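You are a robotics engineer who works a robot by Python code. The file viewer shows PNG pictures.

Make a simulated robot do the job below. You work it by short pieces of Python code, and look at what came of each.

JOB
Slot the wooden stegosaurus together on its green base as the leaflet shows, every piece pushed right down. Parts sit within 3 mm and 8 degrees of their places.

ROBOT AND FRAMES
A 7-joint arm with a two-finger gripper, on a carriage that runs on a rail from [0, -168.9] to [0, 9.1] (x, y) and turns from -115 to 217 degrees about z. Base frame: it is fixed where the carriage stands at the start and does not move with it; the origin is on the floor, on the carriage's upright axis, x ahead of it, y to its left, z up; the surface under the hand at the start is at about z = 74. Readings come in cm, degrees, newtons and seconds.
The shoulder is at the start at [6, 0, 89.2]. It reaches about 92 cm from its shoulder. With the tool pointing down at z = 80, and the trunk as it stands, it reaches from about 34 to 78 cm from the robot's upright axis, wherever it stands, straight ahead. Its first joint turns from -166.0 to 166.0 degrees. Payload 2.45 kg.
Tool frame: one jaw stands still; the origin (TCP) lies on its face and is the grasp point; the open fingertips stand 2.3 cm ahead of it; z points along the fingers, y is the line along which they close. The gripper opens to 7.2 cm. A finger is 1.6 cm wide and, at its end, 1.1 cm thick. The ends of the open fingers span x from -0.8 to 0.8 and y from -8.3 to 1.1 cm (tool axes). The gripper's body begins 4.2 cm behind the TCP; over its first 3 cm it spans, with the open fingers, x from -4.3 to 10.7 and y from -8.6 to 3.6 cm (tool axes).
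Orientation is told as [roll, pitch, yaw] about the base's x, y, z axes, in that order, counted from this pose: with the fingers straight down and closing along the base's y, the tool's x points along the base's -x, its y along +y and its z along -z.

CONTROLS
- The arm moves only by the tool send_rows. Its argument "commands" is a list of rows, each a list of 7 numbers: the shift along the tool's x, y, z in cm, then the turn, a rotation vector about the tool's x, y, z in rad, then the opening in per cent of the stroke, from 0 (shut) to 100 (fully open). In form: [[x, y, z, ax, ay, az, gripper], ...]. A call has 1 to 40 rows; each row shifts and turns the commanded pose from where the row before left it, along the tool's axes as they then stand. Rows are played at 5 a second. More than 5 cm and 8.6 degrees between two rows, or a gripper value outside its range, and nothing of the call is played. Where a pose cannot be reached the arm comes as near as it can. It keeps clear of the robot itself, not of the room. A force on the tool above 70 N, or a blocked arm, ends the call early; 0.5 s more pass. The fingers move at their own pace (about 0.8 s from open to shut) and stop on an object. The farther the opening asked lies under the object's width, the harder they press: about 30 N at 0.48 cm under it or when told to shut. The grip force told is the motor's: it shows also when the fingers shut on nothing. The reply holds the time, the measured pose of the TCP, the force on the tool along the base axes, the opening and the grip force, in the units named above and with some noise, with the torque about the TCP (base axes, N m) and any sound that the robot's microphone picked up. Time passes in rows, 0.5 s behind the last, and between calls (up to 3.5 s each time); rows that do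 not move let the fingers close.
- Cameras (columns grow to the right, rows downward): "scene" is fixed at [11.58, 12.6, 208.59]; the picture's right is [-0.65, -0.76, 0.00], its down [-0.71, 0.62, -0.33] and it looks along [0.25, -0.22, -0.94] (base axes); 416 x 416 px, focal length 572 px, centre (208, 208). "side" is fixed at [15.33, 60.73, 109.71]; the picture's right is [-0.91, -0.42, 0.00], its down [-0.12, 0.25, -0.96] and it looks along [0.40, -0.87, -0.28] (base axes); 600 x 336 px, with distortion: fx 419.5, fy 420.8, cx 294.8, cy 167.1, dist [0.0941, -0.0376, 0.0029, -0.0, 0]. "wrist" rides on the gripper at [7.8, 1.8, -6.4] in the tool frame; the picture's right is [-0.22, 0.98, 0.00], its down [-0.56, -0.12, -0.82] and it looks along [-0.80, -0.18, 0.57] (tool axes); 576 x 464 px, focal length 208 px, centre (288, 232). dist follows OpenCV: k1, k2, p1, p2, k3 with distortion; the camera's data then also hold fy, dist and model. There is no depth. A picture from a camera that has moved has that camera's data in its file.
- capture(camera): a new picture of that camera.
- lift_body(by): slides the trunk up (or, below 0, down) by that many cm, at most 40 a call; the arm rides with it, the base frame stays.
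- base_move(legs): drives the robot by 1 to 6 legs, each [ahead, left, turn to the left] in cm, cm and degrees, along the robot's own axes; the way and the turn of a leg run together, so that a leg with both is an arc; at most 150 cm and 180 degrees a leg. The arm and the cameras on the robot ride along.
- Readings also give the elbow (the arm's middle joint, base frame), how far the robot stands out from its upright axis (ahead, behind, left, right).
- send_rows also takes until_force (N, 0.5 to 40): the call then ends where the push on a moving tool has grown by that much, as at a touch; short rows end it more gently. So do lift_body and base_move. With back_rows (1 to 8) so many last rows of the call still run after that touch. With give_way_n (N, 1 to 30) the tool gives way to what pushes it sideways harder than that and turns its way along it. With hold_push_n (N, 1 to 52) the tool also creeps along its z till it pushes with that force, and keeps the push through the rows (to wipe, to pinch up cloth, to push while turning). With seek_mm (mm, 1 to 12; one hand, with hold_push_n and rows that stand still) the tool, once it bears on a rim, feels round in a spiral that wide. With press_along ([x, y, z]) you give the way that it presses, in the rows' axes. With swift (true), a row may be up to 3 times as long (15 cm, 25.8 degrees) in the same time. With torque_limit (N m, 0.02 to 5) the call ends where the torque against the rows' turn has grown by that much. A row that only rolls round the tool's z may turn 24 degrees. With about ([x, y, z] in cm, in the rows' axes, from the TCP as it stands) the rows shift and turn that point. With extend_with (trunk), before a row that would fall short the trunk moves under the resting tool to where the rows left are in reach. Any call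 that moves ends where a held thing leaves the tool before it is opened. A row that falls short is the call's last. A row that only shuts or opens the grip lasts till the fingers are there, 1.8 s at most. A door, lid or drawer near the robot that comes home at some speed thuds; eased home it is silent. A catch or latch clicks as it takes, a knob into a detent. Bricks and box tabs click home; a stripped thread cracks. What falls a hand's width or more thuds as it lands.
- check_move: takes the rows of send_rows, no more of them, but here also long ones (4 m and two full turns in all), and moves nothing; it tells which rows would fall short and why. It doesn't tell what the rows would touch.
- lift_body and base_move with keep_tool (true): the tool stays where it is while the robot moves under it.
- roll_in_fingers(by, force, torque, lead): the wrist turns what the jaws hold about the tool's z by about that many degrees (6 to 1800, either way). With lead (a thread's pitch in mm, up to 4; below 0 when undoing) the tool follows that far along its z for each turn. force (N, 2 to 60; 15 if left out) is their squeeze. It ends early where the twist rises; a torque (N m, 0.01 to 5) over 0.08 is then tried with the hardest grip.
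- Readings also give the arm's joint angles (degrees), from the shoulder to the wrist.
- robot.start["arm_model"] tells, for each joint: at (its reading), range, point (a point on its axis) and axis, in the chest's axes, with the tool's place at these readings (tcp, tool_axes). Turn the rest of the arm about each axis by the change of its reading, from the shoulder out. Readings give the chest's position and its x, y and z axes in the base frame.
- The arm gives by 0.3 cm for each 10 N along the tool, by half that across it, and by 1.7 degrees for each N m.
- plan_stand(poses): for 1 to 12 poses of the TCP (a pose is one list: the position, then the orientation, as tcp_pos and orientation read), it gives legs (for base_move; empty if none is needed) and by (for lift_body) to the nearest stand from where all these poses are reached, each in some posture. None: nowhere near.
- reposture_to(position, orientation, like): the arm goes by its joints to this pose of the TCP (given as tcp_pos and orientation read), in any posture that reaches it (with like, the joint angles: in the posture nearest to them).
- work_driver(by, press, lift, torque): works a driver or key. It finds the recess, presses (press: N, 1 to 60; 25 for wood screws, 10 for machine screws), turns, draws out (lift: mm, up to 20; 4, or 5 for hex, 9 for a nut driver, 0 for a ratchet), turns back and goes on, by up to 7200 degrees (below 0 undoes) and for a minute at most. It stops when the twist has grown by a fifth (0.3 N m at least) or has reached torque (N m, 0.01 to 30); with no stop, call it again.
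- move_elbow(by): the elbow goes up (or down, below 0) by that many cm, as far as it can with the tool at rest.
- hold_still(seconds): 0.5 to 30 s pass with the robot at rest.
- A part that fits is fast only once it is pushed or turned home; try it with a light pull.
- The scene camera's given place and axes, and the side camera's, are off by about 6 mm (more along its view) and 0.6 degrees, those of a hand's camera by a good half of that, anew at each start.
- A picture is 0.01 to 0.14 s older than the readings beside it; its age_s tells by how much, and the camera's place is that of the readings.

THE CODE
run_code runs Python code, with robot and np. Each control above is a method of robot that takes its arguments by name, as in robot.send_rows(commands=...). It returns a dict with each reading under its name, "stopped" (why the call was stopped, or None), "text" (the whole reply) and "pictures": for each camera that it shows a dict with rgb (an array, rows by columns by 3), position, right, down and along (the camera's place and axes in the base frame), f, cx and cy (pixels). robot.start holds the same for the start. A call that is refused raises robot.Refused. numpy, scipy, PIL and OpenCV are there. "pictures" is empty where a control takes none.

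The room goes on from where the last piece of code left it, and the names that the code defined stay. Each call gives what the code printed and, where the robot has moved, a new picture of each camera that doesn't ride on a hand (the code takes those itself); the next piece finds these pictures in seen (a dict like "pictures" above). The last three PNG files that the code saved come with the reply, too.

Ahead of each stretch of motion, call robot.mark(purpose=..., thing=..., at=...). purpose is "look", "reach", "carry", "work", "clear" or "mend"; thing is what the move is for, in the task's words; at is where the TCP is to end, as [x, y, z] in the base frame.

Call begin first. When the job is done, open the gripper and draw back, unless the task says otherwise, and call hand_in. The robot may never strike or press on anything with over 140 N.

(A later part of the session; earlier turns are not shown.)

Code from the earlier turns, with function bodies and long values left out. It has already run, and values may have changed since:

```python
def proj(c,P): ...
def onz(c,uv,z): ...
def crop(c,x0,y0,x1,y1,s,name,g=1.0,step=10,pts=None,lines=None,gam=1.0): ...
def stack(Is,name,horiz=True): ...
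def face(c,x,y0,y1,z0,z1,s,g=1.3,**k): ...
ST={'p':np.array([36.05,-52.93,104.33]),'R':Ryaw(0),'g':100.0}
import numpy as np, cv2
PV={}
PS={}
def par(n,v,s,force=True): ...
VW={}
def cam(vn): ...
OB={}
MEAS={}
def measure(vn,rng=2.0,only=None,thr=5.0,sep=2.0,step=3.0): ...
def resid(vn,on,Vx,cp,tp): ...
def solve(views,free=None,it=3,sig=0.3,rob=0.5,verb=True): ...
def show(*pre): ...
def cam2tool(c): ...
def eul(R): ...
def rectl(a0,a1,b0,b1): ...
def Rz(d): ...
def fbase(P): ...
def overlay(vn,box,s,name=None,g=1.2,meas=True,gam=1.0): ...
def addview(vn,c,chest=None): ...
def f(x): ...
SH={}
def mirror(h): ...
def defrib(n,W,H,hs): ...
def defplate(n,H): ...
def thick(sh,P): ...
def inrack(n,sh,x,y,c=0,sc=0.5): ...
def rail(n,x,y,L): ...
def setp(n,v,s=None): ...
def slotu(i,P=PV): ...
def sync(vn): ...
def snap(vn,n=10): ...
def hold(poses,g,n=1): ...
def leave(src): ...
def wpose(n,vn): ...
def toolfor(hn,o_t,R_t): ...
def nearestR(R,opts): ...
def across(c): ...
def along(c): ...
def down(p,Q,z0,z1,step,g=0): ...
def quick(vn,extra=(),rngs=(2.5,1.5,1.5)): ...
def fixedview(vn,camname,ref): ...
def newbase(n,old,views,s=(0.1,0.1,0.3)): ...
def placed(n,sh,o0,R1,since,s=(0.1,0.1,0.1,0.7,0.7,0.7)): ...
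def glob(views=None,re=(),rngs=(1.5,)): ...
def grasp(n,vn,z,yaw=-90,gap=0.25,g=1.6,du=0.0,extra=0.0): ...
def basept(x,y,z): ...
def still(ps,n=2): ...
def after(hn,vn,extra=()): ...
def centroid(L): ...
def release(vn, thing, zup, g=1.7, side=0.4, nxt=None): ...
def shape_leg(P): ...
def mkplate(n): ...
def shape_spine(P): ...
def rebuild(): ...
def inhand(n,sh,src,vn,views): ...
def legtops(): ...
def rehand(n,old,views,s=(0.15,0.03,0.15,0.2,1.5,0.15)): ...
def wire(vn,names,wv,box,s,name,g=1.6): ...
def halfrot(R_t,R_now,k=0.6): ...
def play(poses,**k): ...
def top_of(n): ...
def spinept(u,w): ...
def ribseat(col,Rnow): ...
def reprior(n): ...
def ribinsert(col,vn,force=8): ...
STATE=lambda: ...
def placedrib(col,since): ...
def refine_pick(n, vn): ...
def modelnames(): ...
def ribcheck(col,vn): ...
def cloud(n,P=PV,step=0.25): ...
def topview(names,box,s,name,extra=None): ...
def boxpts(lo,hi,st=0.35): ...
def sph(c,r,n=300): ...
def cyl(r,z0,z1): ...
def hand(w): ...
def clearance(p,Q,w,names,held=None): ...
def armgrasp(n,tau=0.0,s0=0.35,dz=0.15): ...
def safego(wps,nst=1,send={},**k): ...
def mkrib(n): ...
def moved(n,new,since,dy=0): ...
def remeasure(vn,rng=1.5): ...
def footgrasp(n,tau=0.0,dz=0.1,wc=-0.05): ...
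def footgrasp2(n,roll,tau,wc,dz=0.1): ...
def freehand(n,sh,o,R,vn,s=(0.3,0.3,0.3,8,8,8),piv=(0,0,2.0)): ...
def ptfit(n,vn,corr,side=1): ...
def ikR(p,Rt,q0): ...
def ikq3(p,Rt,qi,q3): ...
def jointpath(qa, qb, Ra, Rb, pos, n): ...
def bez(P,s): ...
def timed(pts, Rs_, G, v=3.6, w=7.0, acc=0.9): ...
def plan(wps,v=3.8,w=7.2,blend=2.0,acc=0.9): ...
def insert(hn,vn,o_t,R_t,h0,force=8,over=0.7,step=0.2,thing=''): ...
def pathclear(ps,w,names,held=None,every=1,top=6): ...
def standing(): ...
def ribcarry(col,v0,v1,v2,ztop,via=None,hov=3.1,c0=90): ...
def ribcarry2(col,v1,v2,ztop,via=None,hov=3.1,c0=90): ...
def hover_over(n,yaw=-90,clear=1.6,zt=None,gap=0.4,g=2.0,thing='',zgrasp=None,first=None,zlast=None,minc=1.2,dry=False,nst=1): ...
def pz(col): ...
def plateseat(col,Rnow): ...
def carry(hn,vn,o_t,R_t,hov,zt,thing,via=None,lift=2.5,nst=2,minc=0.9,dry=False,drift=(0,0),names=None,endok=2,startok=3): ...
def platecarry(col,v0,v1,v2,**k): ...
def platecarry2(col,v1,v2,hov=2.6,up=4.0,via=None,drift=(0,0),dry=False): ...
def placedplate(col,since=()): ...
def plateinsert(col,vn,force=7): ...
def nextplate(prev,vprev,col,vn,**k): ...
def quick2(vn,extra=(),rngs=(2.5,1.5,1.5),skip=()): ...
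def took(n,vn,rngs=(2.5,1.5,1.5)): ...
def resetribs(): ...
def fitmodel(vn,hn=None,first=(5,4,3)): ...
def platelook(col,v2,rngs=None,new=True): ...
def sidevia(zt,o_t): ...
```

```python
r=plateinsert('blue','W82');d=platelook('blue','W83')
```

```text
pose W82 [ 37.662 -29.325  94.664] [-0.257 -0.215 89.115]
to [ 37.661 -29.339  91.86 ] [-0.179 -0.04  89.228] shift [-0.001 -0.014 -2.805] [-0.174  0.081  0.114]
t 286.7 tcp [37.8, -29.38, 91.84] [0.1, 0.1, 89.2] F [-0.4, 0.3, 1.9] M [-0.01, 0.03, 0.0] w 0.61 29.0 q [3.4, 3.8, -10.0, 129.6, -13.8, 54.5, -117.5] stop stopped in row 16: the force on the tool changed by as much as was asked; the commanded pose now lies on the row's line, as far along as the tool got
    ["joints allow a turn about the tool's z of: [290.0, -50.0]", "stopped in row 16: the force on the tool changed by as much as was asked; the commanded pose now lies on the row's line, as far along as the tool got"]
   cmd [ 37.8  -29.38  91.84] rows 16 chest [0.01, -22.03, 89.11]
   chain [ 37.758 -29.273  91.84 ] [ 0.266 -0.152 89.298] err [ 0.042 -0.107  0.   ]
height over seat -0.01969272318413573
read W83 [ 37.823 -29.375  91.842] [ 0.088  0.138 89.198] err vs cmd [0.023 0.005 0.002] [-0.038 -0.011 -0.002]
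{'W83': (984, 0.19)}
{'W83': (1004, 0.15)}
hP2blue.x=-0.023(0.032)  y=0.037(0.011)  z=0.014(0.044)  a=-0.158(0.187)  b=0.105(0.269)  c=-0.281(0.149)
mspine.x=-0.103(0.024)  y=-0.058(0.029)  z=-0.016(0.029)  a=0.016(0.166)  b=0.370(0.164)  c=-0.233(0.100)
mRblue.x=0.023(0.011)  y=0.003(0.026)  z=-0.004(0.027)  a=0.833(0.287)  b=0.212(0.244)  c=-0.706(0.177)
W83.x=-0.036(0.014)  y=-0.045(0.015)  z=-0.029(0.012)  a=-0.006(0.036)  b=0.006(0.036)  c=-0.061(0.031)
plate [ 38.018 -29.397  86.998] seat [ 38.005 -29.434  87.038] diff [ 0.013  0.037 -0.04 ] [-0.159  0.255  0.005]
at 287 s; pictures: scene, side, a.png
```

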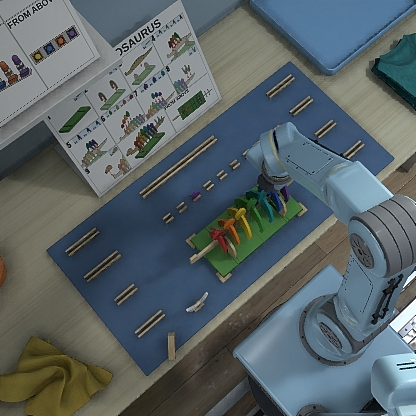

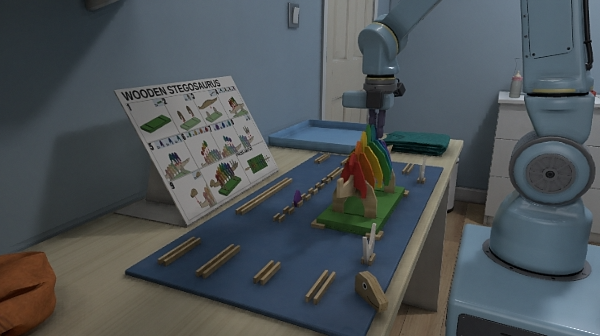

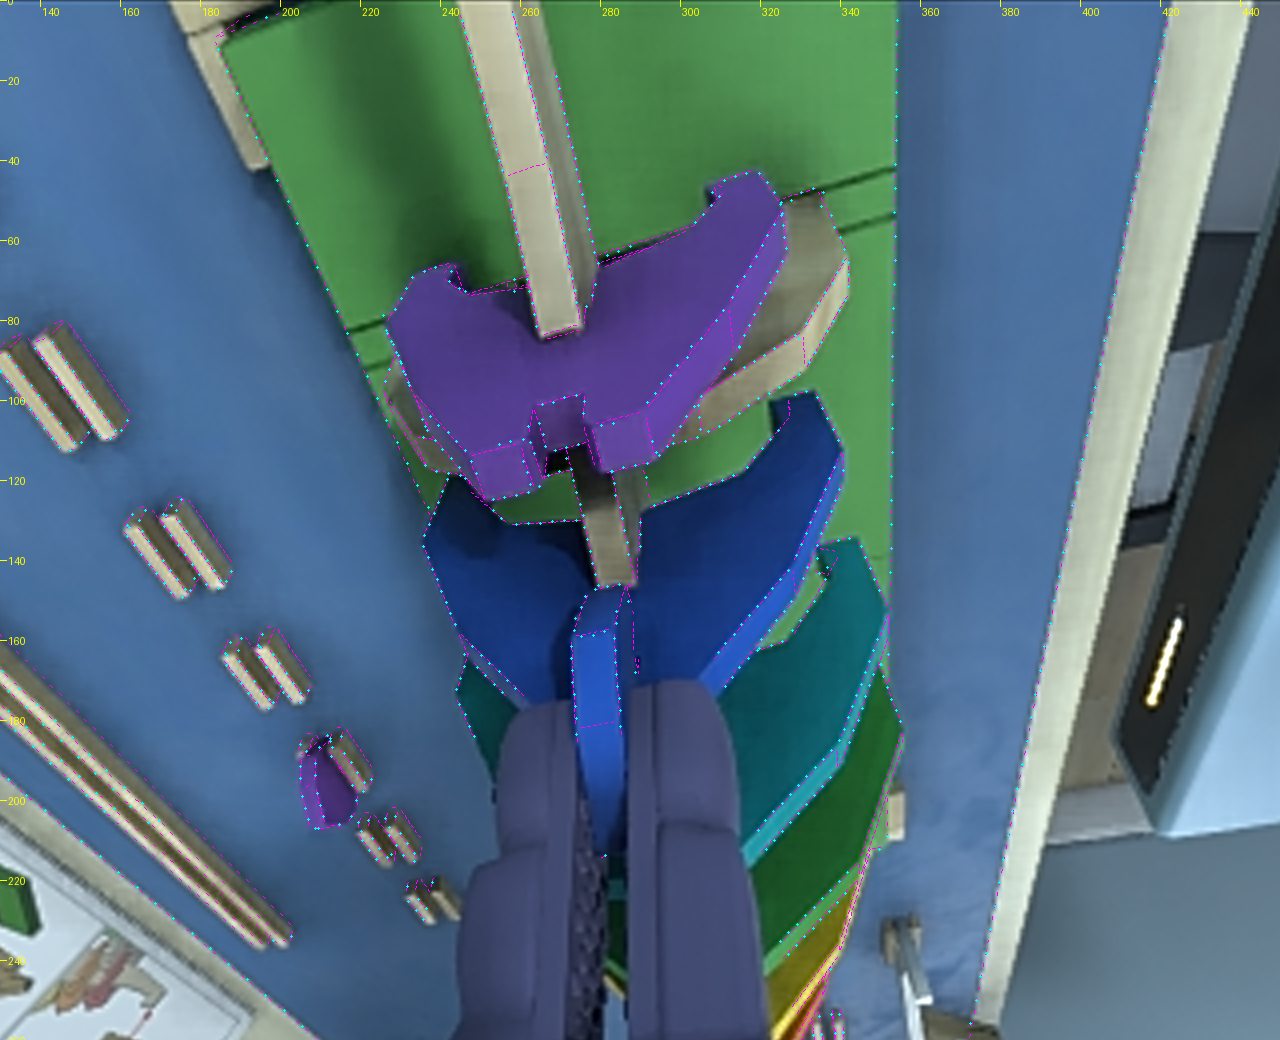

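```python
nextplate('blue','W83','purple','W84',zt=96.8,zlast=93)
```

```text
pose W83 [ 37.786 -29.42   91.813] [ 0.094  0.145 89.137]
t 288.3 tcp [37.46, -29.23, 95.2] [0.1, 0.1, 89.2] F [0.2, 0.7, 0.2] M [0.02, -0.01, 0.0] w 1.28 0.0 q [3.2, 0.3, -9.9, 126.3, -17.1, 62.6, -119.1] stop None
    ["joints allow a turn about the tool's z of: [290.0, -50.0]"]
   cmd [ 37.436 -29.414  95.289] rows 5 chest [0.01, -22.03, 89.11]
   chain [ 37.418 -29.287  95.318] [ 0.266 -0.152 89.298] err [ 0.042  0.057 -0.118]
closest 15 [(('fix', 'mPteal'), (1.28, 4)), (('fix', 'Ppurple'), (1.65, 15)), (('fix', 'mPblue'), (1.81, 1)), (('mov', 'Ppurple'), (1.9, 14)), (('mov', 'mPblue'), (2.17, 1)), (('mov', 'mPteal'), (2.4, 1))]
t 291.5 tcp [51.1, -17.97, 82.24] [0.1, -0.1, 90.1] F [-0.5, -0.4, -0.5] M [-0.02, 0.01, -0.04] w 1.92 0.1 q [-6.0, 27.6, -1.4, 113.8, -10.4, 44.9, -97.9] stop None
    ["joints allow a turn about the tool's z of: [360.0, -110.0]"]
   cmd [ 51.328 -18.233  82.331] rows 15 chest [0.02, -22.03, 89.11]
   chain [ 51.24  -17.999  82.378] [ 0.168 -0.3   90.161] err [-0.14   0.029 -0.138]
read W84 [ 51.199 -18.035  82.274] [ 0.065 -0.144 90.049] err vs cmd [-0.129  0.198 -0.058] [0.144 0.065 0.049]
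{'W84': (875, 0.31)}
Ppurple.x=52.007(0.013)  y=-18.231(0.009)  c=0.324(0.204)  b=-0.013(0.184)
sPpurple.H=3.781(0.011)  b=0.853(0.016)  o1u=1.470(0.005)  o1w=1.644(0.015)  o2u=1.086(0.011)  o2w=2.771(0.018)
W84.x=0.020(0.014)  y=-0.055(0.014)  z=0.013(0.012)  a=0.007(0.038)  b=-0.024(0.040)  c=-0.015(0.028)
at 292 s; pictures: scene, side, a.png
```

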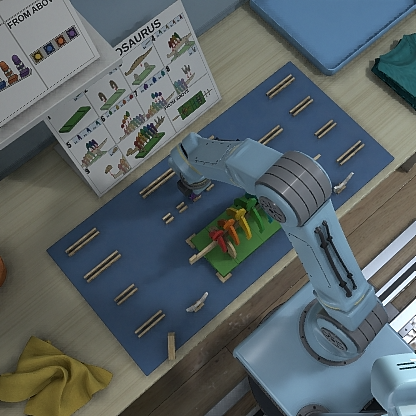

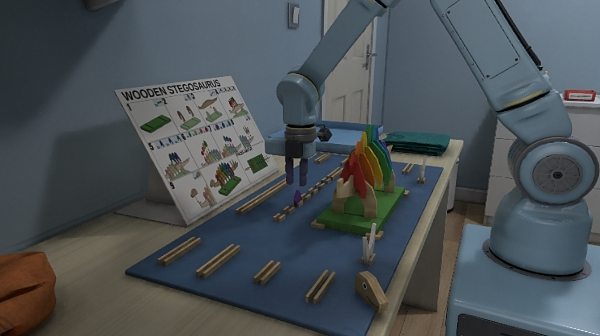

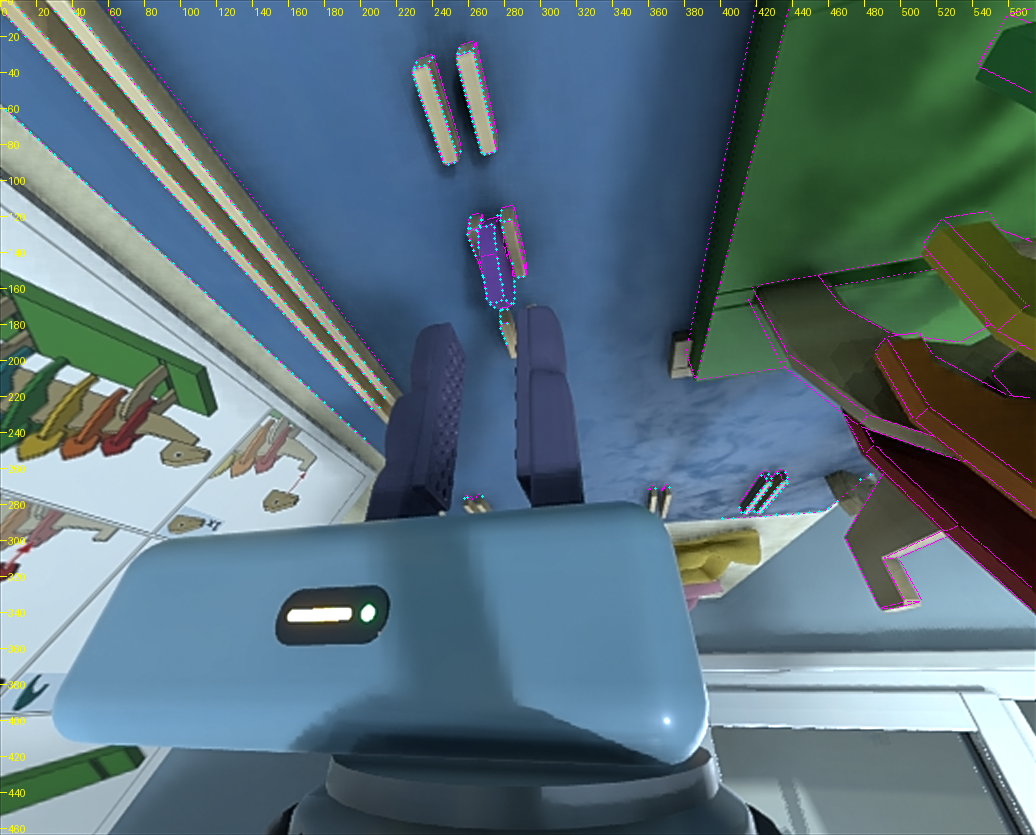

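```python
def sidevia(zt,o_t):
    p0=ST['p'];q=np.array([o_t[0]+5.0,o_t[1]-0.1,zt]);d=(q-p0)*[1,1,0];d/=np.linalg.norm(d)
    return [(np.array([*(p0+d*1.5)[:2],zt-2.0]),None,0,7),(q,None,0,4)]
platecarry('purple','W84','W85','W86',hov=2.8,up=4.6,via=sidevia)
```

```text
pose W84 [ 51.22  -18.091  82.287] [ 0.041 -0.151 90.033]
t 293.2 tcp [51.82, -18.14, 79.39] [0.1, -0.1, 90.1] F [-0.3, 0.1, -0.2] M [-0.04, -0.01, 0.06] w 0.63 29.0 q [-5.5, 31.2, -1.1, 113.8, -9.3, 40.7, -96.9] stop None
    ["joints allow a turn about the tool's z of: [360.0, -120.0]"]
   cmd [ 51.708 -18.231  79.322] rows 4 chest [0.01, -22.03, 89.11]
   chain [ 51.722 -18.131  79.412] [ 0.127 -0.149 90.128] err [ 0.098 -0.009 -0.022]
read W85 [ 51.857 -18.176  79.418] [ 0.103 -0.158 89.999] err vs cmd [0.149 0.055 0.096] [ 0.158  0.103 -0.001]
{'W85': (443, 0.14)}
{'W85': (445, 0.13)}
in hand [ 0.039 -0.255  4.766] moved [ 0.07   0.037 -0.014] [-0.055  0.274 -0.026]
hPpurple.x=-0.032(0.032)  y=0.020(0.012)  z=-0.011(0.047)  a=-0.188(0.186)  b=0.051(0.289)  c=-0.297(0.148)
pose W85 [ 51.829 -18.168  79.393] [ 0.074 -0.156 90.   ]
closest 19 [(('held', 'mPblue'), (0.59, 17)), (('held', 'mRpurple'), (0.94, 19)), (('fix', 'mPblue'), (1.57, 19)), (('mov', 'mPblue'), (1.57, 19)), (('held', 'mRblue'), (1.86, 17)), (('held', 'mspine'), (2.88, 17))]
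t 297.1 tcp [37.43, -32.66, 93.67] [-0.2, 0.1, 89.9] F [0.4, 0.4, 0.5] M [-0.05, -0.04, 0.0] w 0.63 29.2 q [9.1, 2.8, -10.0, 126.9, -15.1, 58.6, -124.9] stop None
    ['mean force: [-0.04, 0.35, -0.17]', "joints allow a turn about the tool's z of: [300.0, -40.0]"]
   cmd [ 37.654 -32.58   93.606] rows 19 chest [0.01, -22.03, 89.09]
   chain [ 37.593 -32.573  93.64 ] [-0.134 -0.203 89.634] err [-0.163 -0.087  0.03 ]
read W86 [ 37.471 -32.686  93.682] [-0.206  0.089 89.774] err vs cmd [-0.183 -0.106  0.076] [-0.299 -0.018  0.268]
{'W86': (855, 0.18)}
{'W86': (891, 0.16)}
hPpurple.x=-0.028(0.033)  y=0.019(0.012)  z=-0.025(0.043)  a=-0.221(0.177)  b=-0.038(0.275)  c=-0.294(0.148)
mspine.x=-0.109(0.024)  y=0.056(0.019)  z=-0.013(0.032)  a=0.004(0.171)  b=0.041(0.166)  c=-0.164(0.091)
mRpurple.x=-0.016(0.010)  y=-0.015(0.017)  z=0.008(0.032)  a=0.032(0.239)  b=-0.044(0.239)  c=0.265(0.228)
W86.x=0.034(0.017)  y=-0.030(0.017)  z=-0.008(0.014)  a=0.019(0.036)  b=-0.044(0.038)  c=-0.041(0.033)
plate [ 37.779 -32.762  88.923] seat [ 37.91 -32.5   86.05] diff [-0.131 -0.262  2.873] [-0.191 -0.029  0.058]
at 297 s; pictures: scene, side, a.png
```

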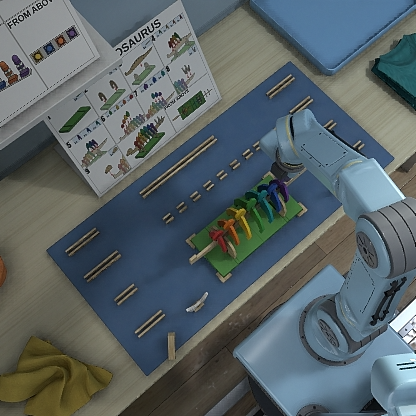

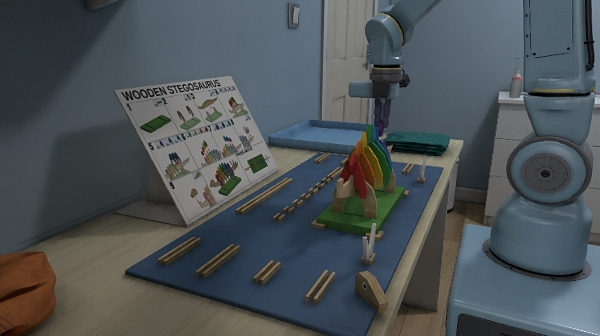

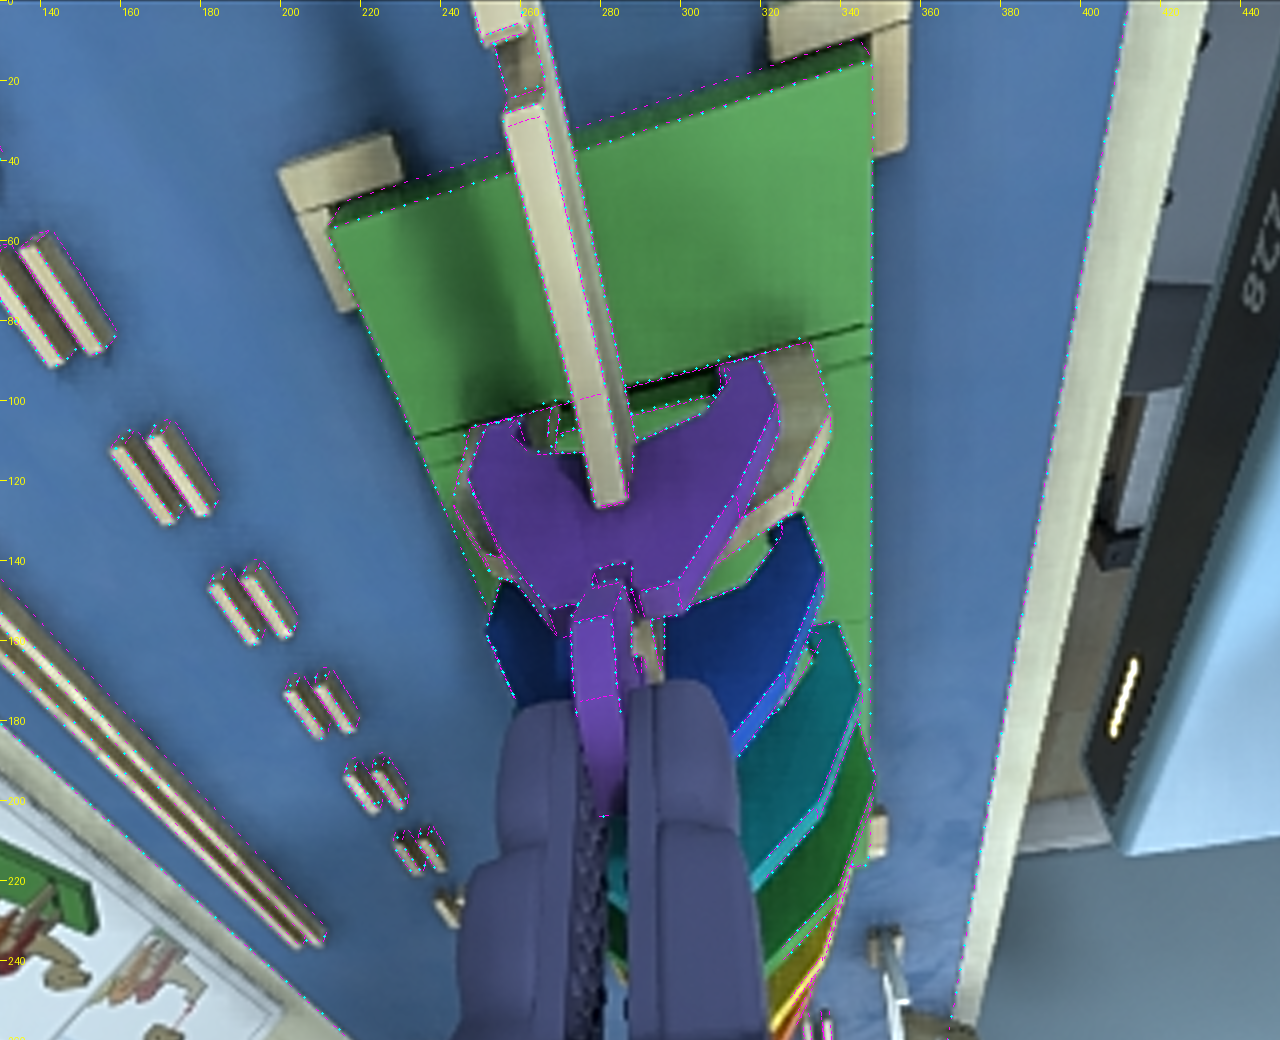

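```python
r=plateinsert('purple','W86');d=platelook('purple','W87')
```

```text
pose W86 [ 37.505 -32.717  93.674] [-0.251  0.07  89.732]
to [ 37.638 -32.466  90.801] [-0.233 -0.045 89.698] shift [ 0.132  0.251 -2.873] [ 0.115  0.018 -0.035]
t 300.8 tcp [37.85, -32.41, 90.69] [-0.3, 0.1, 90.0] F [0.3, -0.5, 3.2] M [-0.02, 0.02, -0.01] w 0.63 28.8 q [9.1, 5.7, -9.6, 129.7, -12.3, 51.8, -123.1] stop stopped in row 16: the force on the tool changed by as much as was asked; the commanded pose now lies on the row's line, as far along as the tool got
    ["joints allow a turn about the tool's z of: [300.0, -50.0]", "stopped in row 16: the force on the tool changed by as much as was asked; the commanded pose now lies on the row's line, as far along as the tool got"]
   cmd [ 37.85 -32.41  90.69] rows 16 chest [0.01, -22.03, 89.08]
   chain [ 37.719 -32.304  90.69 ] [-0.116 -0.317 89.599] err [ 0.131 -0.106  0.   ]
height over seat -0.11141072380019068
read W87 [ 37.755 -32.384  90.71 ] [-0.273  0.082 89.874] err vs cmd [-0.095  0.026  0.02 ] [ 0.018  0.027 -0.127]
{'W87': (939, 0.19)}
{'W87': (950, 0.17)}
hPpurple.x=-0.006(0.032)  y=0.023(0.012)  z=0.006(0.046)  a=-0.183(0.188)  b=0.096(0.282)  c=-0.288(0.149)
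mspine.x=-0.123(0.022)  y=0.026(0.019)  z=-0.028(0.031)  a=-0.009(0.165)  b=0.236(0.152)  c=-0.021(0.085)
mRpurple.x=-0.003(0.011)  y=-0.021(0.019)  z=-0.010(0.030)  a=-0.318(0.344)  b=0.125(0.245)  c=-0.327(0.282)
W87.x=-0.030(0.015)  y=-0.041(0.016)  z=-0.003(0.012)  a=0.035(0.039)  b=-0.004(0.037)  c=-0.094(0.032)
plate [ 38.    -32.499  85.925] seat [ 37.959 -32.518  86.019] diff [ 0.041  0.02  -0.093] [-0.302 -0.093  0.251]
at 301 s; pictures: scene, side, a.png
```

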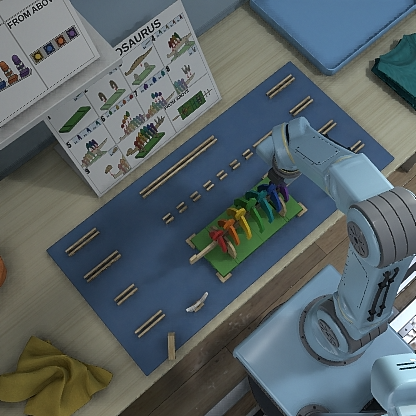

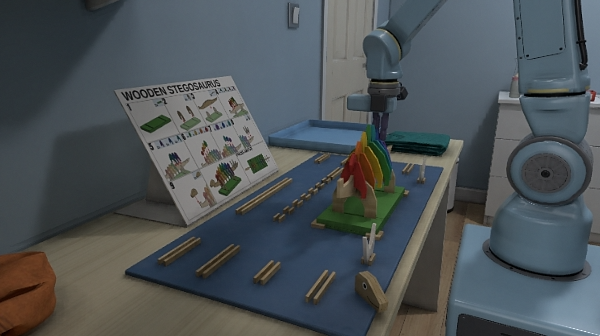

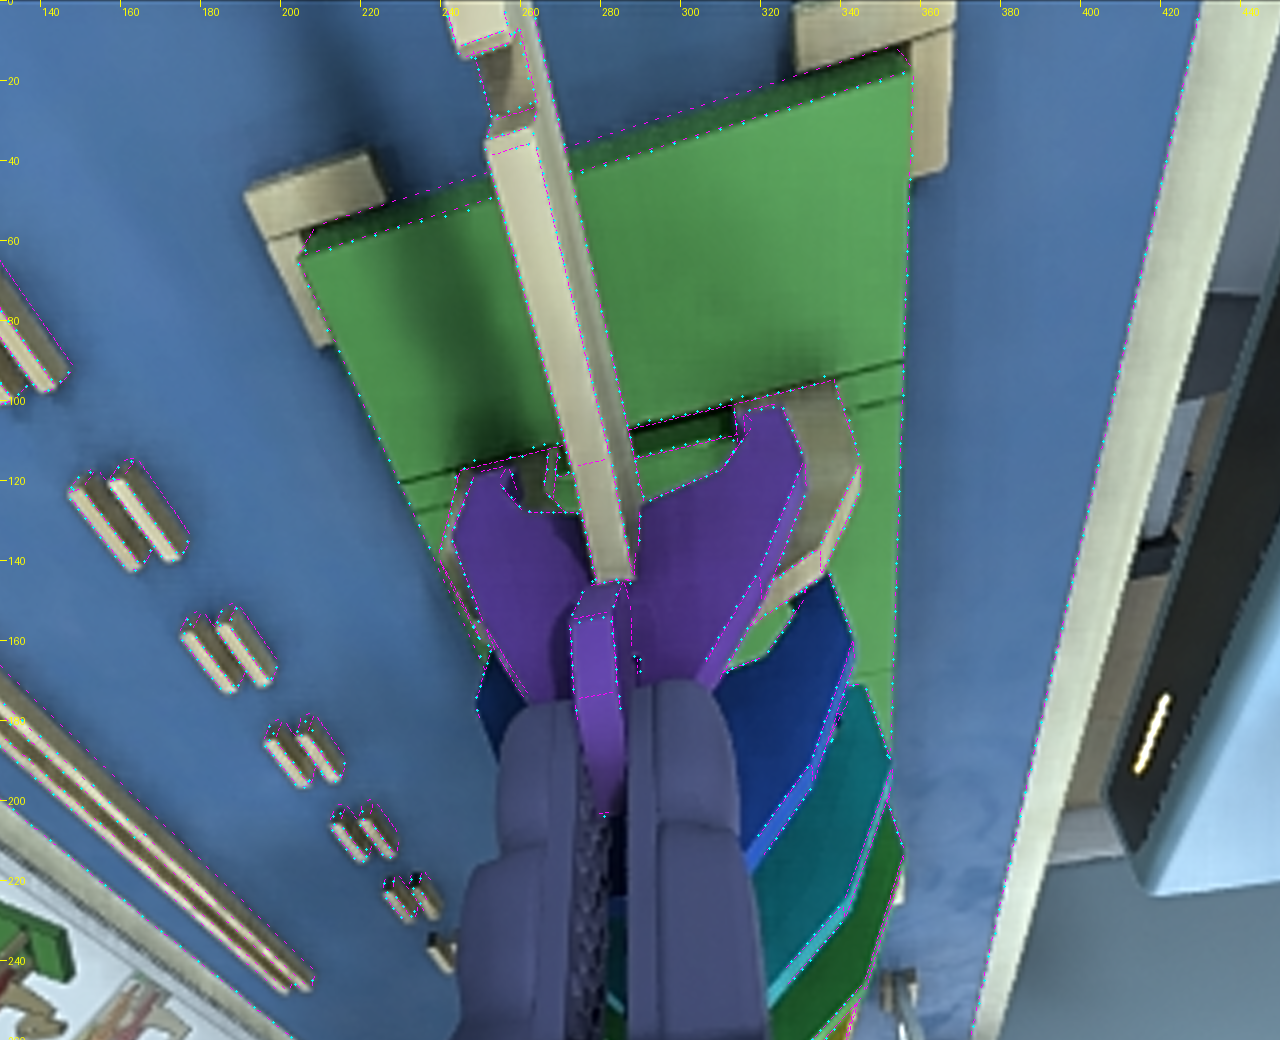

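```python
def vis(pt,nrm=(1,0,0),margin=10):
    out=[]
    for vn in VW:
        c=cam(vn);d=np.array(pt)-c['position'];D=np.linalg.norm(d)
        if d@c['along']<=0: continue
        u,v=proj(c,pt)[0];H,W=c['rgb'].shape[:2]
        if margin<u<W-margin and margin<v<(H if not VW[vn]['wrist'] else 300)-margin: out.append((vn,round(D,1),round(abs(d@nrm)/D,2),int(u),int(v),round(c['f']/(d@c['along']),1)))
    return out
for p in ((30.7,-0.7,77.5),(30.0,-47,77.5),(27.7,9.7,76.5)):
    print(p);print(sorted(vis(p),key=lambda t:-t[2]*t[5])[:24])
```

```text
(30.7, -0.7, 77.5)
[('W76', np.float64(28.0), np.float64(0.67), 557, 190, np.float64(12.3)), ('W65', np.float64(29.8), np.float64(0.65), 555, 261, np.float64(11.4)), ('W64', np.float64(30.7), np.float64(0.62), 529, 226, np.float64(10.4)), ('W13', np.float64(39.1), np.float64(0.83), 79, 270, np.float64(7.6)), ('W23', np.float64(33.3), np.float64(0.73), 134, 254, np.float64(7.8)), ('W85', np.float64(33.0), np.float64(0.59), 524, 277, np.float64(9.6)), ('W12', np.float64(41.0), np.float64(0.8), 95, 239, np.float64(6.9)), ('W22', np.float64(35.1), np.float64(0.71), 142, 232, np.float64(7.2)), ('W84', np.float64(33.5), np.float64(0.56), 501, 253, np.float64(8.9)), ('W45', np.float64(26.7), np.float64(0.57), 194, 256, np.float64(8.6)), ('W44', np.float64(28.4), np.float64(0.55), 198, 235, np.float64(8.0)), ('W73', np.float64(36.7), np.float64(0.53), 494, 285, np.float64(8.1)), ('W72', np.float64(37.7), np.float64(0.5), 473, 256, np.float64(7.4)), ('W60', np.float64(42.0), np.float64(0.45), 461, 287, np.float64(6.6)), ('W53', np.float64(23.2), np.float64(0.28), 268, 243, np.float64(9.0)), ('W80', np.float64(44.8), np.float64(0.42), 449, 288, np.float64(6.0)), ('W52', np.float64(25.1), np.float64(0.26), 269, 218, np.float64(8.3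)), ('W63', np.float64(28.7), np.float64(0.18), 366, 190, np.float64(7.9)), ('D1', np.float64(71.4), np.float64(0.22), 370, 247, np.float64(6.1)), ('D6', np.float64(71.4), np.float64(0.22), 370, 247, np.float64(6.1)), ('D12', np.float64(71.4), np.float64(0.22), 370, 247, np.float64(6.1)), ('D18', np.float64(71.4), np.float64(0.22), 370, 247, np.float64(6.1)), ('D19', np.float64(71.4), np.float64(0.22), 370, 247, np.float64(6.1)), ('D21', np.float64(71.4), np.float64(0.22), 370, 247, np.float64(6.1))]
(30.0, -47, 77.5)
[('W49', np.float64(29.8), np.float64(0.81), 84, 226, np.float64(9.8)), ('W48', np.float64(31.4), np.float64(0.77), 98, 199, np.float64(9.0)), ('W21', np.float64(36.1), np.float64(0.28), 271, 269, np.float64(5.9)), ('W19', np.float64(36.4), np.float64(0.28), 271, 261, np.float64(5.8)), ('W20', np.float64(36.8), np.float64(0.28), 271, 261, np.float64(5.7)), ('W18', np.float64(37.5), np.float64(0.27), 272, 254, np.float64(5.6)), ('S1', np.float64(144.9), np.float64(0.13), 341, 184, np.float64(4.1)), ('S18', np.float64(144.9), np.float64(0.13), 341, 184, np.float64(4.1)), ('S22', np.float64(144.9), np.float64(0.13), 341, 184, np.float64(4.1)), ('S32', np.float64(144.9), np.float64(0.13), 341, 184, np.float64(4.1)), ('S33', np.float64(144.9), np.float64(0.13), 341, 184, np.float64(4.1)), ('D1', np.float64(113.7), np.float64(0.13), 422, 172, np.float64(3.9)), ('D6', np.float64(113.7), np.float64(0.13), 422, 172, np.float64(3.9)), ('D12', np.float64(113.7), np.float64(0.13), 422, 172, np.float64(3.9)), ('D18', np.float64(113.7), np.float64(0.13), 422, 172, np.float64(3.9)), ('D19', np.float64(113.7), np.float64(0.13), 422, 172, np.float64(3.9)), ('D21', np.float64(113.7), np.float64(0.13), 422, 172, np.float64(3.9)), ('D22', np.float64(113.7), np.float64(0.13), 422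, 172, np.float64(3.9)), ('D32', np.float64(113.7), np.float64(0.13), 422, 172, np.float64(3.9)), ('D33', np.float64(113.7), np.float64(0.13), 422, 172, np.float64(3.9)), ('D63', np.float64(113.7), np.float64(0.13), 422, 172, np.float64(3.9)), ('W0', np.float64(37.8), np.float64(0.05), 139, 19, np.float64(8.8)), ('W50', np.float64(31.8), np.float64(0.0), 12, 44, np.float64(12.4)), ('W54', np.float64(29.5), np.float64(0.0), 38, 32, np.float64(13.0))]
(27.7, 9.7, 76.5)
[('W45', np.float64(23.6), np.float64(0.77), 90, 190, np.float64(12.3)), ('W23', np.float64(31.8), np.float64(0.86), 21, 196, np.float64(10.7)), ('W44', np.float64(25.6), np.float64(0.73), 105, 168, np.float64(11.1)), ('W22', np.float64(33.8), np.float64(0.82), 43, 171, np.float64(9.7)), ('W53', np.float64(18.2), np.float64(0.52), 191, 165, np.float64(13.1)), ('W77', np.float64(36.5), np.float64(0.61), 533, 267, np.float64(8.9)), ('W52', np.float64(20.8), np.float64(0.46), 200, 139, np.float64(11.7)), ('W76', np.float64(37.3), np.float64(0.58), 512, 241, np.float64(8.2)), ('W37', np.float64(16.6), np.float64(0.22), 24, 161, np.float64(20.7)), ('W65', np.float64(39.7), np.float64(0.56), 512, 288, np.float64(7.8)), ('W64', np.float64(40.4), np.float64(0.55), 496, 261, np.float64(7.3)), ('W39', np.float64(20.3), np.float64(0.25), 102, 152, np.float64(14.3)), ('W84', np.float64(43.6), np.float64(0.5), 479, 277, np.float64(6.6)), ('W72', np.float64(47.9), np.float64(0.46), 460, 276, np.float64(5.7)), ('D1', np.float64(62.4), np.float64(0.2), 371, 290, np.float64(7.1)), ('D6', np.float64(62.4), np.float64(0.2), 371, 290, np.float64(7.1)), ('D12', np.float64(62.4), np.float64(0.2), 371, 290, np.float64(7.1)), ('D18', np.float64(62.4), np.float64(0.2), 371, 290, np.float64(7.1)), ('D19', np.float64(62.4), np.float64(0.2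), 371, 290, np.float64(7.1)), ('D21', np.float64(62.4), np.float64(0.2), 371, 290, np.float64(7.1)), ('D22', np.float64(62.4), np.float64(0.2), 371, 290, np.float64(7.1)), ('D32', np.float64(62.4), np.float64(0.2), 371, 290, np.float64(7.1)), ('D33', np.float64(62.4), np.float64(0.2), 371, 290, np.float64(7.1)), ('D63', np.float64(62.4), np.float64(0.2), 371, 290, np.float64(7.1))]
at 301 s; pictures: none, as the robot has not moved
```

```python
A=[face(cam(v),31.0,3.5,-4.5,74,82,45,g=1.4) for v in ('W76','W13','W23','W45')]
B=[face(cam(v),30.3,-43,-51,74,82,45,g=1.4) for v in ('W49','W48','W21')]+[face(cam('W22'),31.0,3.5,-4.5,74,82,45,g=1.4)]
stack([stack(A,None),stack(B,None)],'a.png',False)
Is=[]
for v,p in (('W53',(30.7,-0.7,77.5)),('W63',(30.7,-0.7,77.5)),('W39',(30.7,-0.7,77.5)),('W58',(30,-47,77.5)),('W21',(30,-47,77.5)),('W49',(30,-47,77.5))):
    u,w=proj(cam(v),p)[0];Is.append(crop(cam(v),int(u)-45,int(w)-45,int(u)+45,int(w)+45,5,'tmp.jpg',g=1.3))
stack([stack(Is[:3],None),stack(Is[3:],None)],'b.png',False)
```

```text
at 301 s; pictures: a.png, b.png
```

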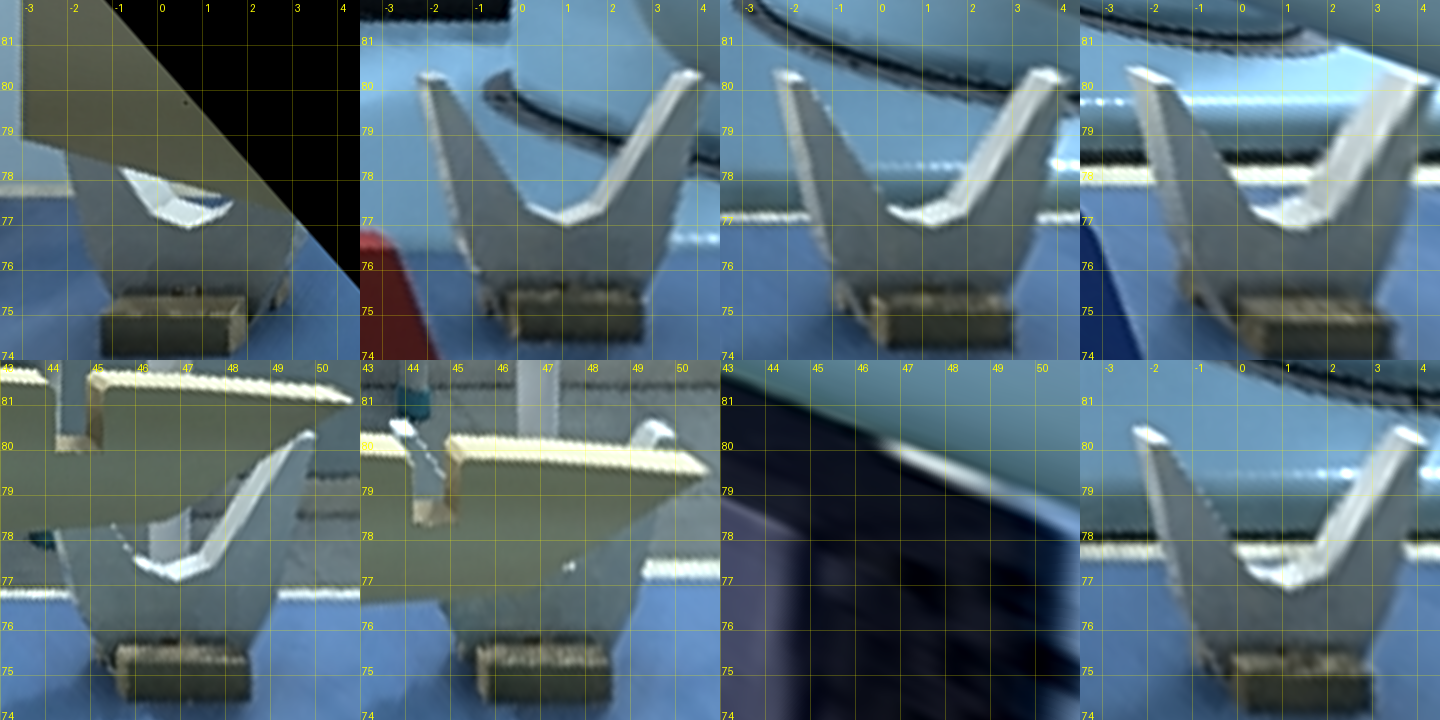

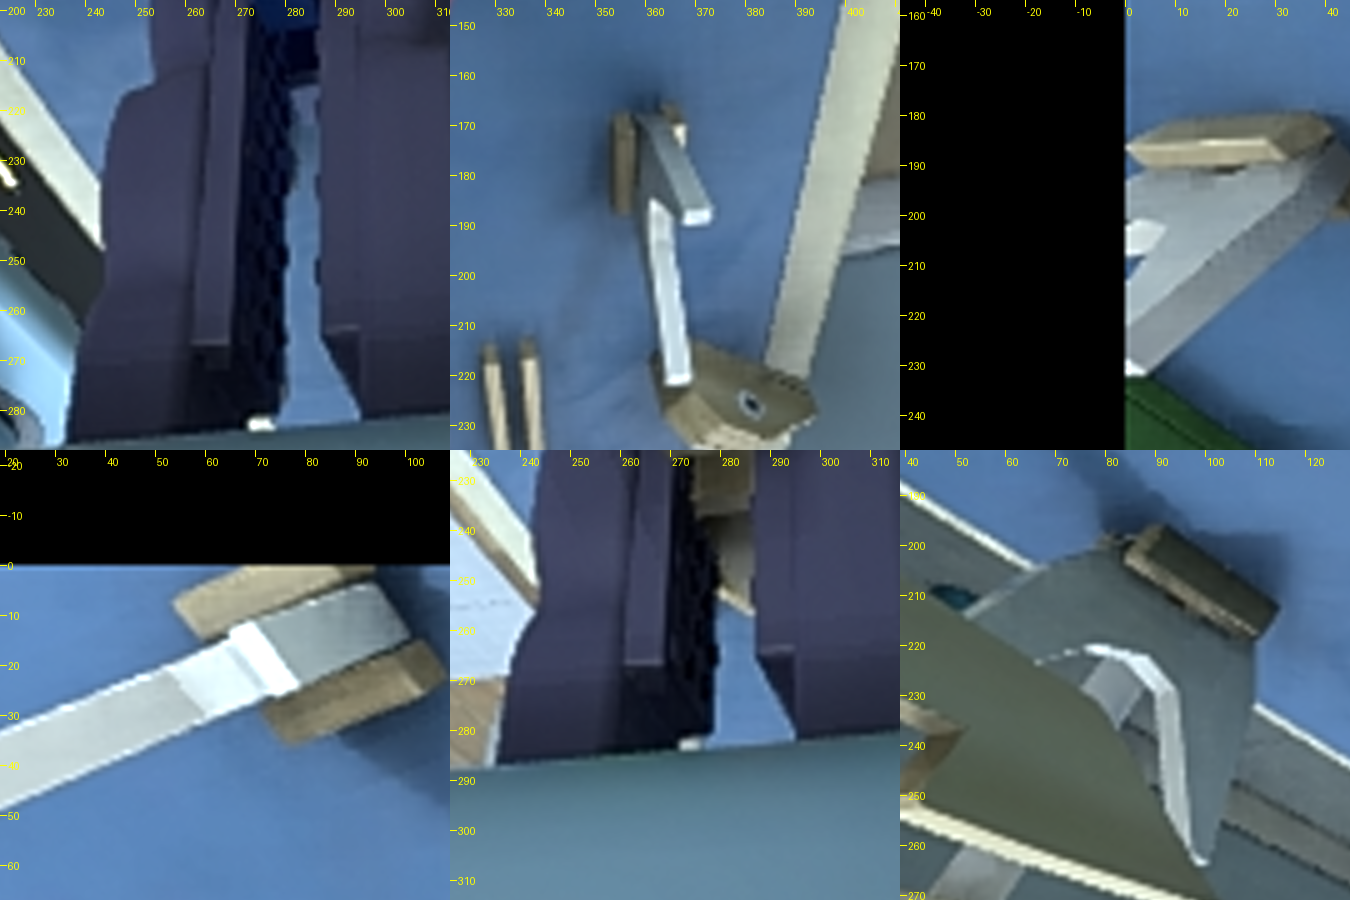

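```python
print(onz(cam('W63'),(368.5,188),80.3),onz(cam('W63'),(364.5,221),80.3))
print(onz(cam('W58'),(72,18.5),80.3), onz(cam('W49'),(99,263.5),80.3))
for k,v,s in (('hs',1.1,0.1),('b',1.5,0.2),('o1u',2.1,0.2),('o1w',1.4,0.3),('tu',2.95,0.2),('H',5.7,0.2),('ti',2.6,0.2),('iu',0.85,0.2),('iw',2.7,0.2),('cw',2.45,0.2)): par('spk.'+k,v,s)
def fspk(P):
    s=P['g.sw']/2;L=lambda k:P['spk.'+k]
    return [mirror([(s,L('hs')),(s,P['g.cd']),(s+P['g.cw'],0.),(L('b'),0.),(L('o1u'),L('o1w')),(L('tu'),L('H')),(L('ti'),L('H')),(L('iu'),L('iw')),(0.,L('cw'))])]
SH['spk']=fspk
print(fspk(PV)); show('rPred'); print([k for k in PV if k.startswith('rPred')],[k for k in PV if k.startswith('Pred')],[PS[k] for k in PV if k.startswith('Pred')])
```

```text
[31.219 -3.939 80.3  ] [31.295  1.948 80.3  ]
[ 29.981 -44.064  80.3  ] [ 30.154 -49.949  80.3  ]
[[(0.33698690748686977, 1.1), (0.33698690748686977, np.float64(0.1237285584423768)), (0.4420697845578082, 0.0), (1.5, 0.0), (2.1, 1.4), (2.95, 5.7), (2.6, 5.7), (0.85, 2.7), (0.0, 2.45), (-0.0, 2.45), (-0.85, 2.7), (-2.6, 5.7), (-2.95, 5.7), (-2.1, 1.4), (-1.5, 0.0), (np.float64(-0.4420697845578082), 0.0), (np.float64(-0.33698690748686977), np.float64(0.1237285584423768)), (np.float64(-0.33698690748686977), 1.1)]]
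rPred.x=52.002(0.009)  y=-27.047(0.010)  L=2.261(0.008)
['rPred.x', 'rPred.y', 'rPred.L'] ['Pred.x', 'Pred.y', 'Pred.c', 'Pred.b'] [0.4, 0.1, 0.5, 0.5]
at 301 s; pictures: none, as the robot has not moved
```

```python
def fspk(P):
    s=P['g.sw']/2;L=lambda k:P['spk.'+k]
    h=[(s,L('hs')),(s,P['g.cd']),(s+P['g.cw'],0.),(L('b'),0.),(L('o1u'),L('o1w')),(L('tu'),L('H')),(L('ti'),L('H')),(L('iu'),L('iw'))]
    return [h+[(0.,L('cw'))]+[(-u,w) for u,w in h[::-1]]]
SH['spk']=fspk
n0=set(OB)
inrack('K1','spk',31.2,-1.0);inrack('K2','spk',30.0,-47.0);print(set(OB)-n0)
if 'rK1' not in OB: rail('rK1',31.2,-1.0,2.9);rail('rK2',30.0,-47.0,2.9)
print(set(OB)-n0)
KV=['W13','W23','W22','W12','W44','W45','W39','W76','W64','W65','W62','W63','W66','W67','W70','W71','W75','W48','W49','W50','W51','W54','W55','W58','W59']
def fitonly(views,names,pre,rngs=(3,2,1.5)):
    keep={v:MEAS.get(v) for v in views}
    for rng in rngs:
        for v in views: MEAS[v]={};measure(v,rng,only=list(names))
        solve(views,free=lambda n:n.split('.')[0] in pre,rob=rng/3,verb=rng==rngs[-1])
    out={v:MEAS[v] for v in views}
    for v in views: MEAS[v]={**(keep[v] or {}),**out[v]}
fitonly(KV,('K1','K2','rK1','rK2'),('K1','K2','rK1','rK2','spk'),(4,3,2,1.5,1.5))
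show('K1','K2','rK1','rK2','spk')
Is=[]
for v,p in (('W45',(31.2,-1,77.5)),('W63',(31.2,-1,77.5)),('W13',(31.2,-1,77.5)),('W58',(30,-47,77.5)),('W39',(31.2,-1,77.5)),('W49',(30,-47,77.5))):
    u,w=proj(cam(v),p)[0];Is.append(overlay(v,(int(u)-45,int(w)-45,int(u)+45,int(w)+45),5,None,g=1.3))
stack([stack(Is[:3],None),stack(Is[3:],None)],'b.png',False)
```

```text
{'K1', 'K2'}
{'rK1', 'K2', 'K1', 'rK2'}
{'W13': (76, 0.19), 'W23': (85, 0.16), 'W22': (83, 0.24), 'W12': (50, 0.3), 'W44': (49, 0.18), 'W45': (87, 0.31), 'W39': (72, 0.8), 'W76': (75, 0.3), 'W64': (67, 0.27), 'W65': (104, 0.26), 'W62': (39, 0.22), 'W63': (53, 0.23), 'W66': (31, 0.19), 'W67': (35, 0.31), 'W70': (21, 0.14), 'W71': (25, 0.22), 'W75': (23, 0.3), 'W48': (54, 0.43), 'W49': (75, 0.32), 'W50': (74, 0.27), 'W51': (28, 0.37), 'W54': (83, 0.29), 'W55': (58, 0.28), 'W58': (103, 0.26), 'W59': (92, 0.31)}
{'W13': (75, 0.2), 'W23': (84, 0.16), 'W22': (83, 0.24), 'W12': (50, 0.29), 'W44': (47, 0.17), 'W45': (87, 0.31), 'W39': (72, 0.81), 'W76': (75, 0.31), 'W64': (69, 0.26), 'W65': (101, 0.26), 'W62': (39, 0.25), 'W63': (54, 0.22), 'W66': (31, 0.23), 'W67': (33, 0.29), 'W70': (24, 0.16), 'W71': (26, 0.22), 'W75': (22, 0.31), 'W48': (54, 0.35), 'W49': (75, 0.33), 'W50': (74, 0.25), 'W51': (29, 0.35), 'W54': (83, 0.29), 'W55': (57, 0.28), 'W58': (108, 0.27), 'W59': (101, 0.31)}
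K1.x=30.979(0.009)  y=-0.937(0.004)  c=-0.052(0.077)  b=0.273(0.130)
K2.x=29.988(0.006)  y=-46.957(0.005)  c=0.041(0.056)  b=0.123(0.090)
rK1.x=31.005(0.005)  y=-0.945(0.006)  L=2.735(0.012)
rK2.x=29.995(0.002)  y=-46.940(0.005)  L=2.755(0.010)
spk.hs=1.100(0.100)  b=1.107(0.010)  o1u=2.108(0.015)  o1w=1.578(0.032)  tu=3.096(0.006)  H=5.692(0.006)  ti=2.696(0.007)  iu=0.812(0.006)  iw=2.777(0.006)  cw=2.474(0.010)
at 301 s; pictures: b.png
```

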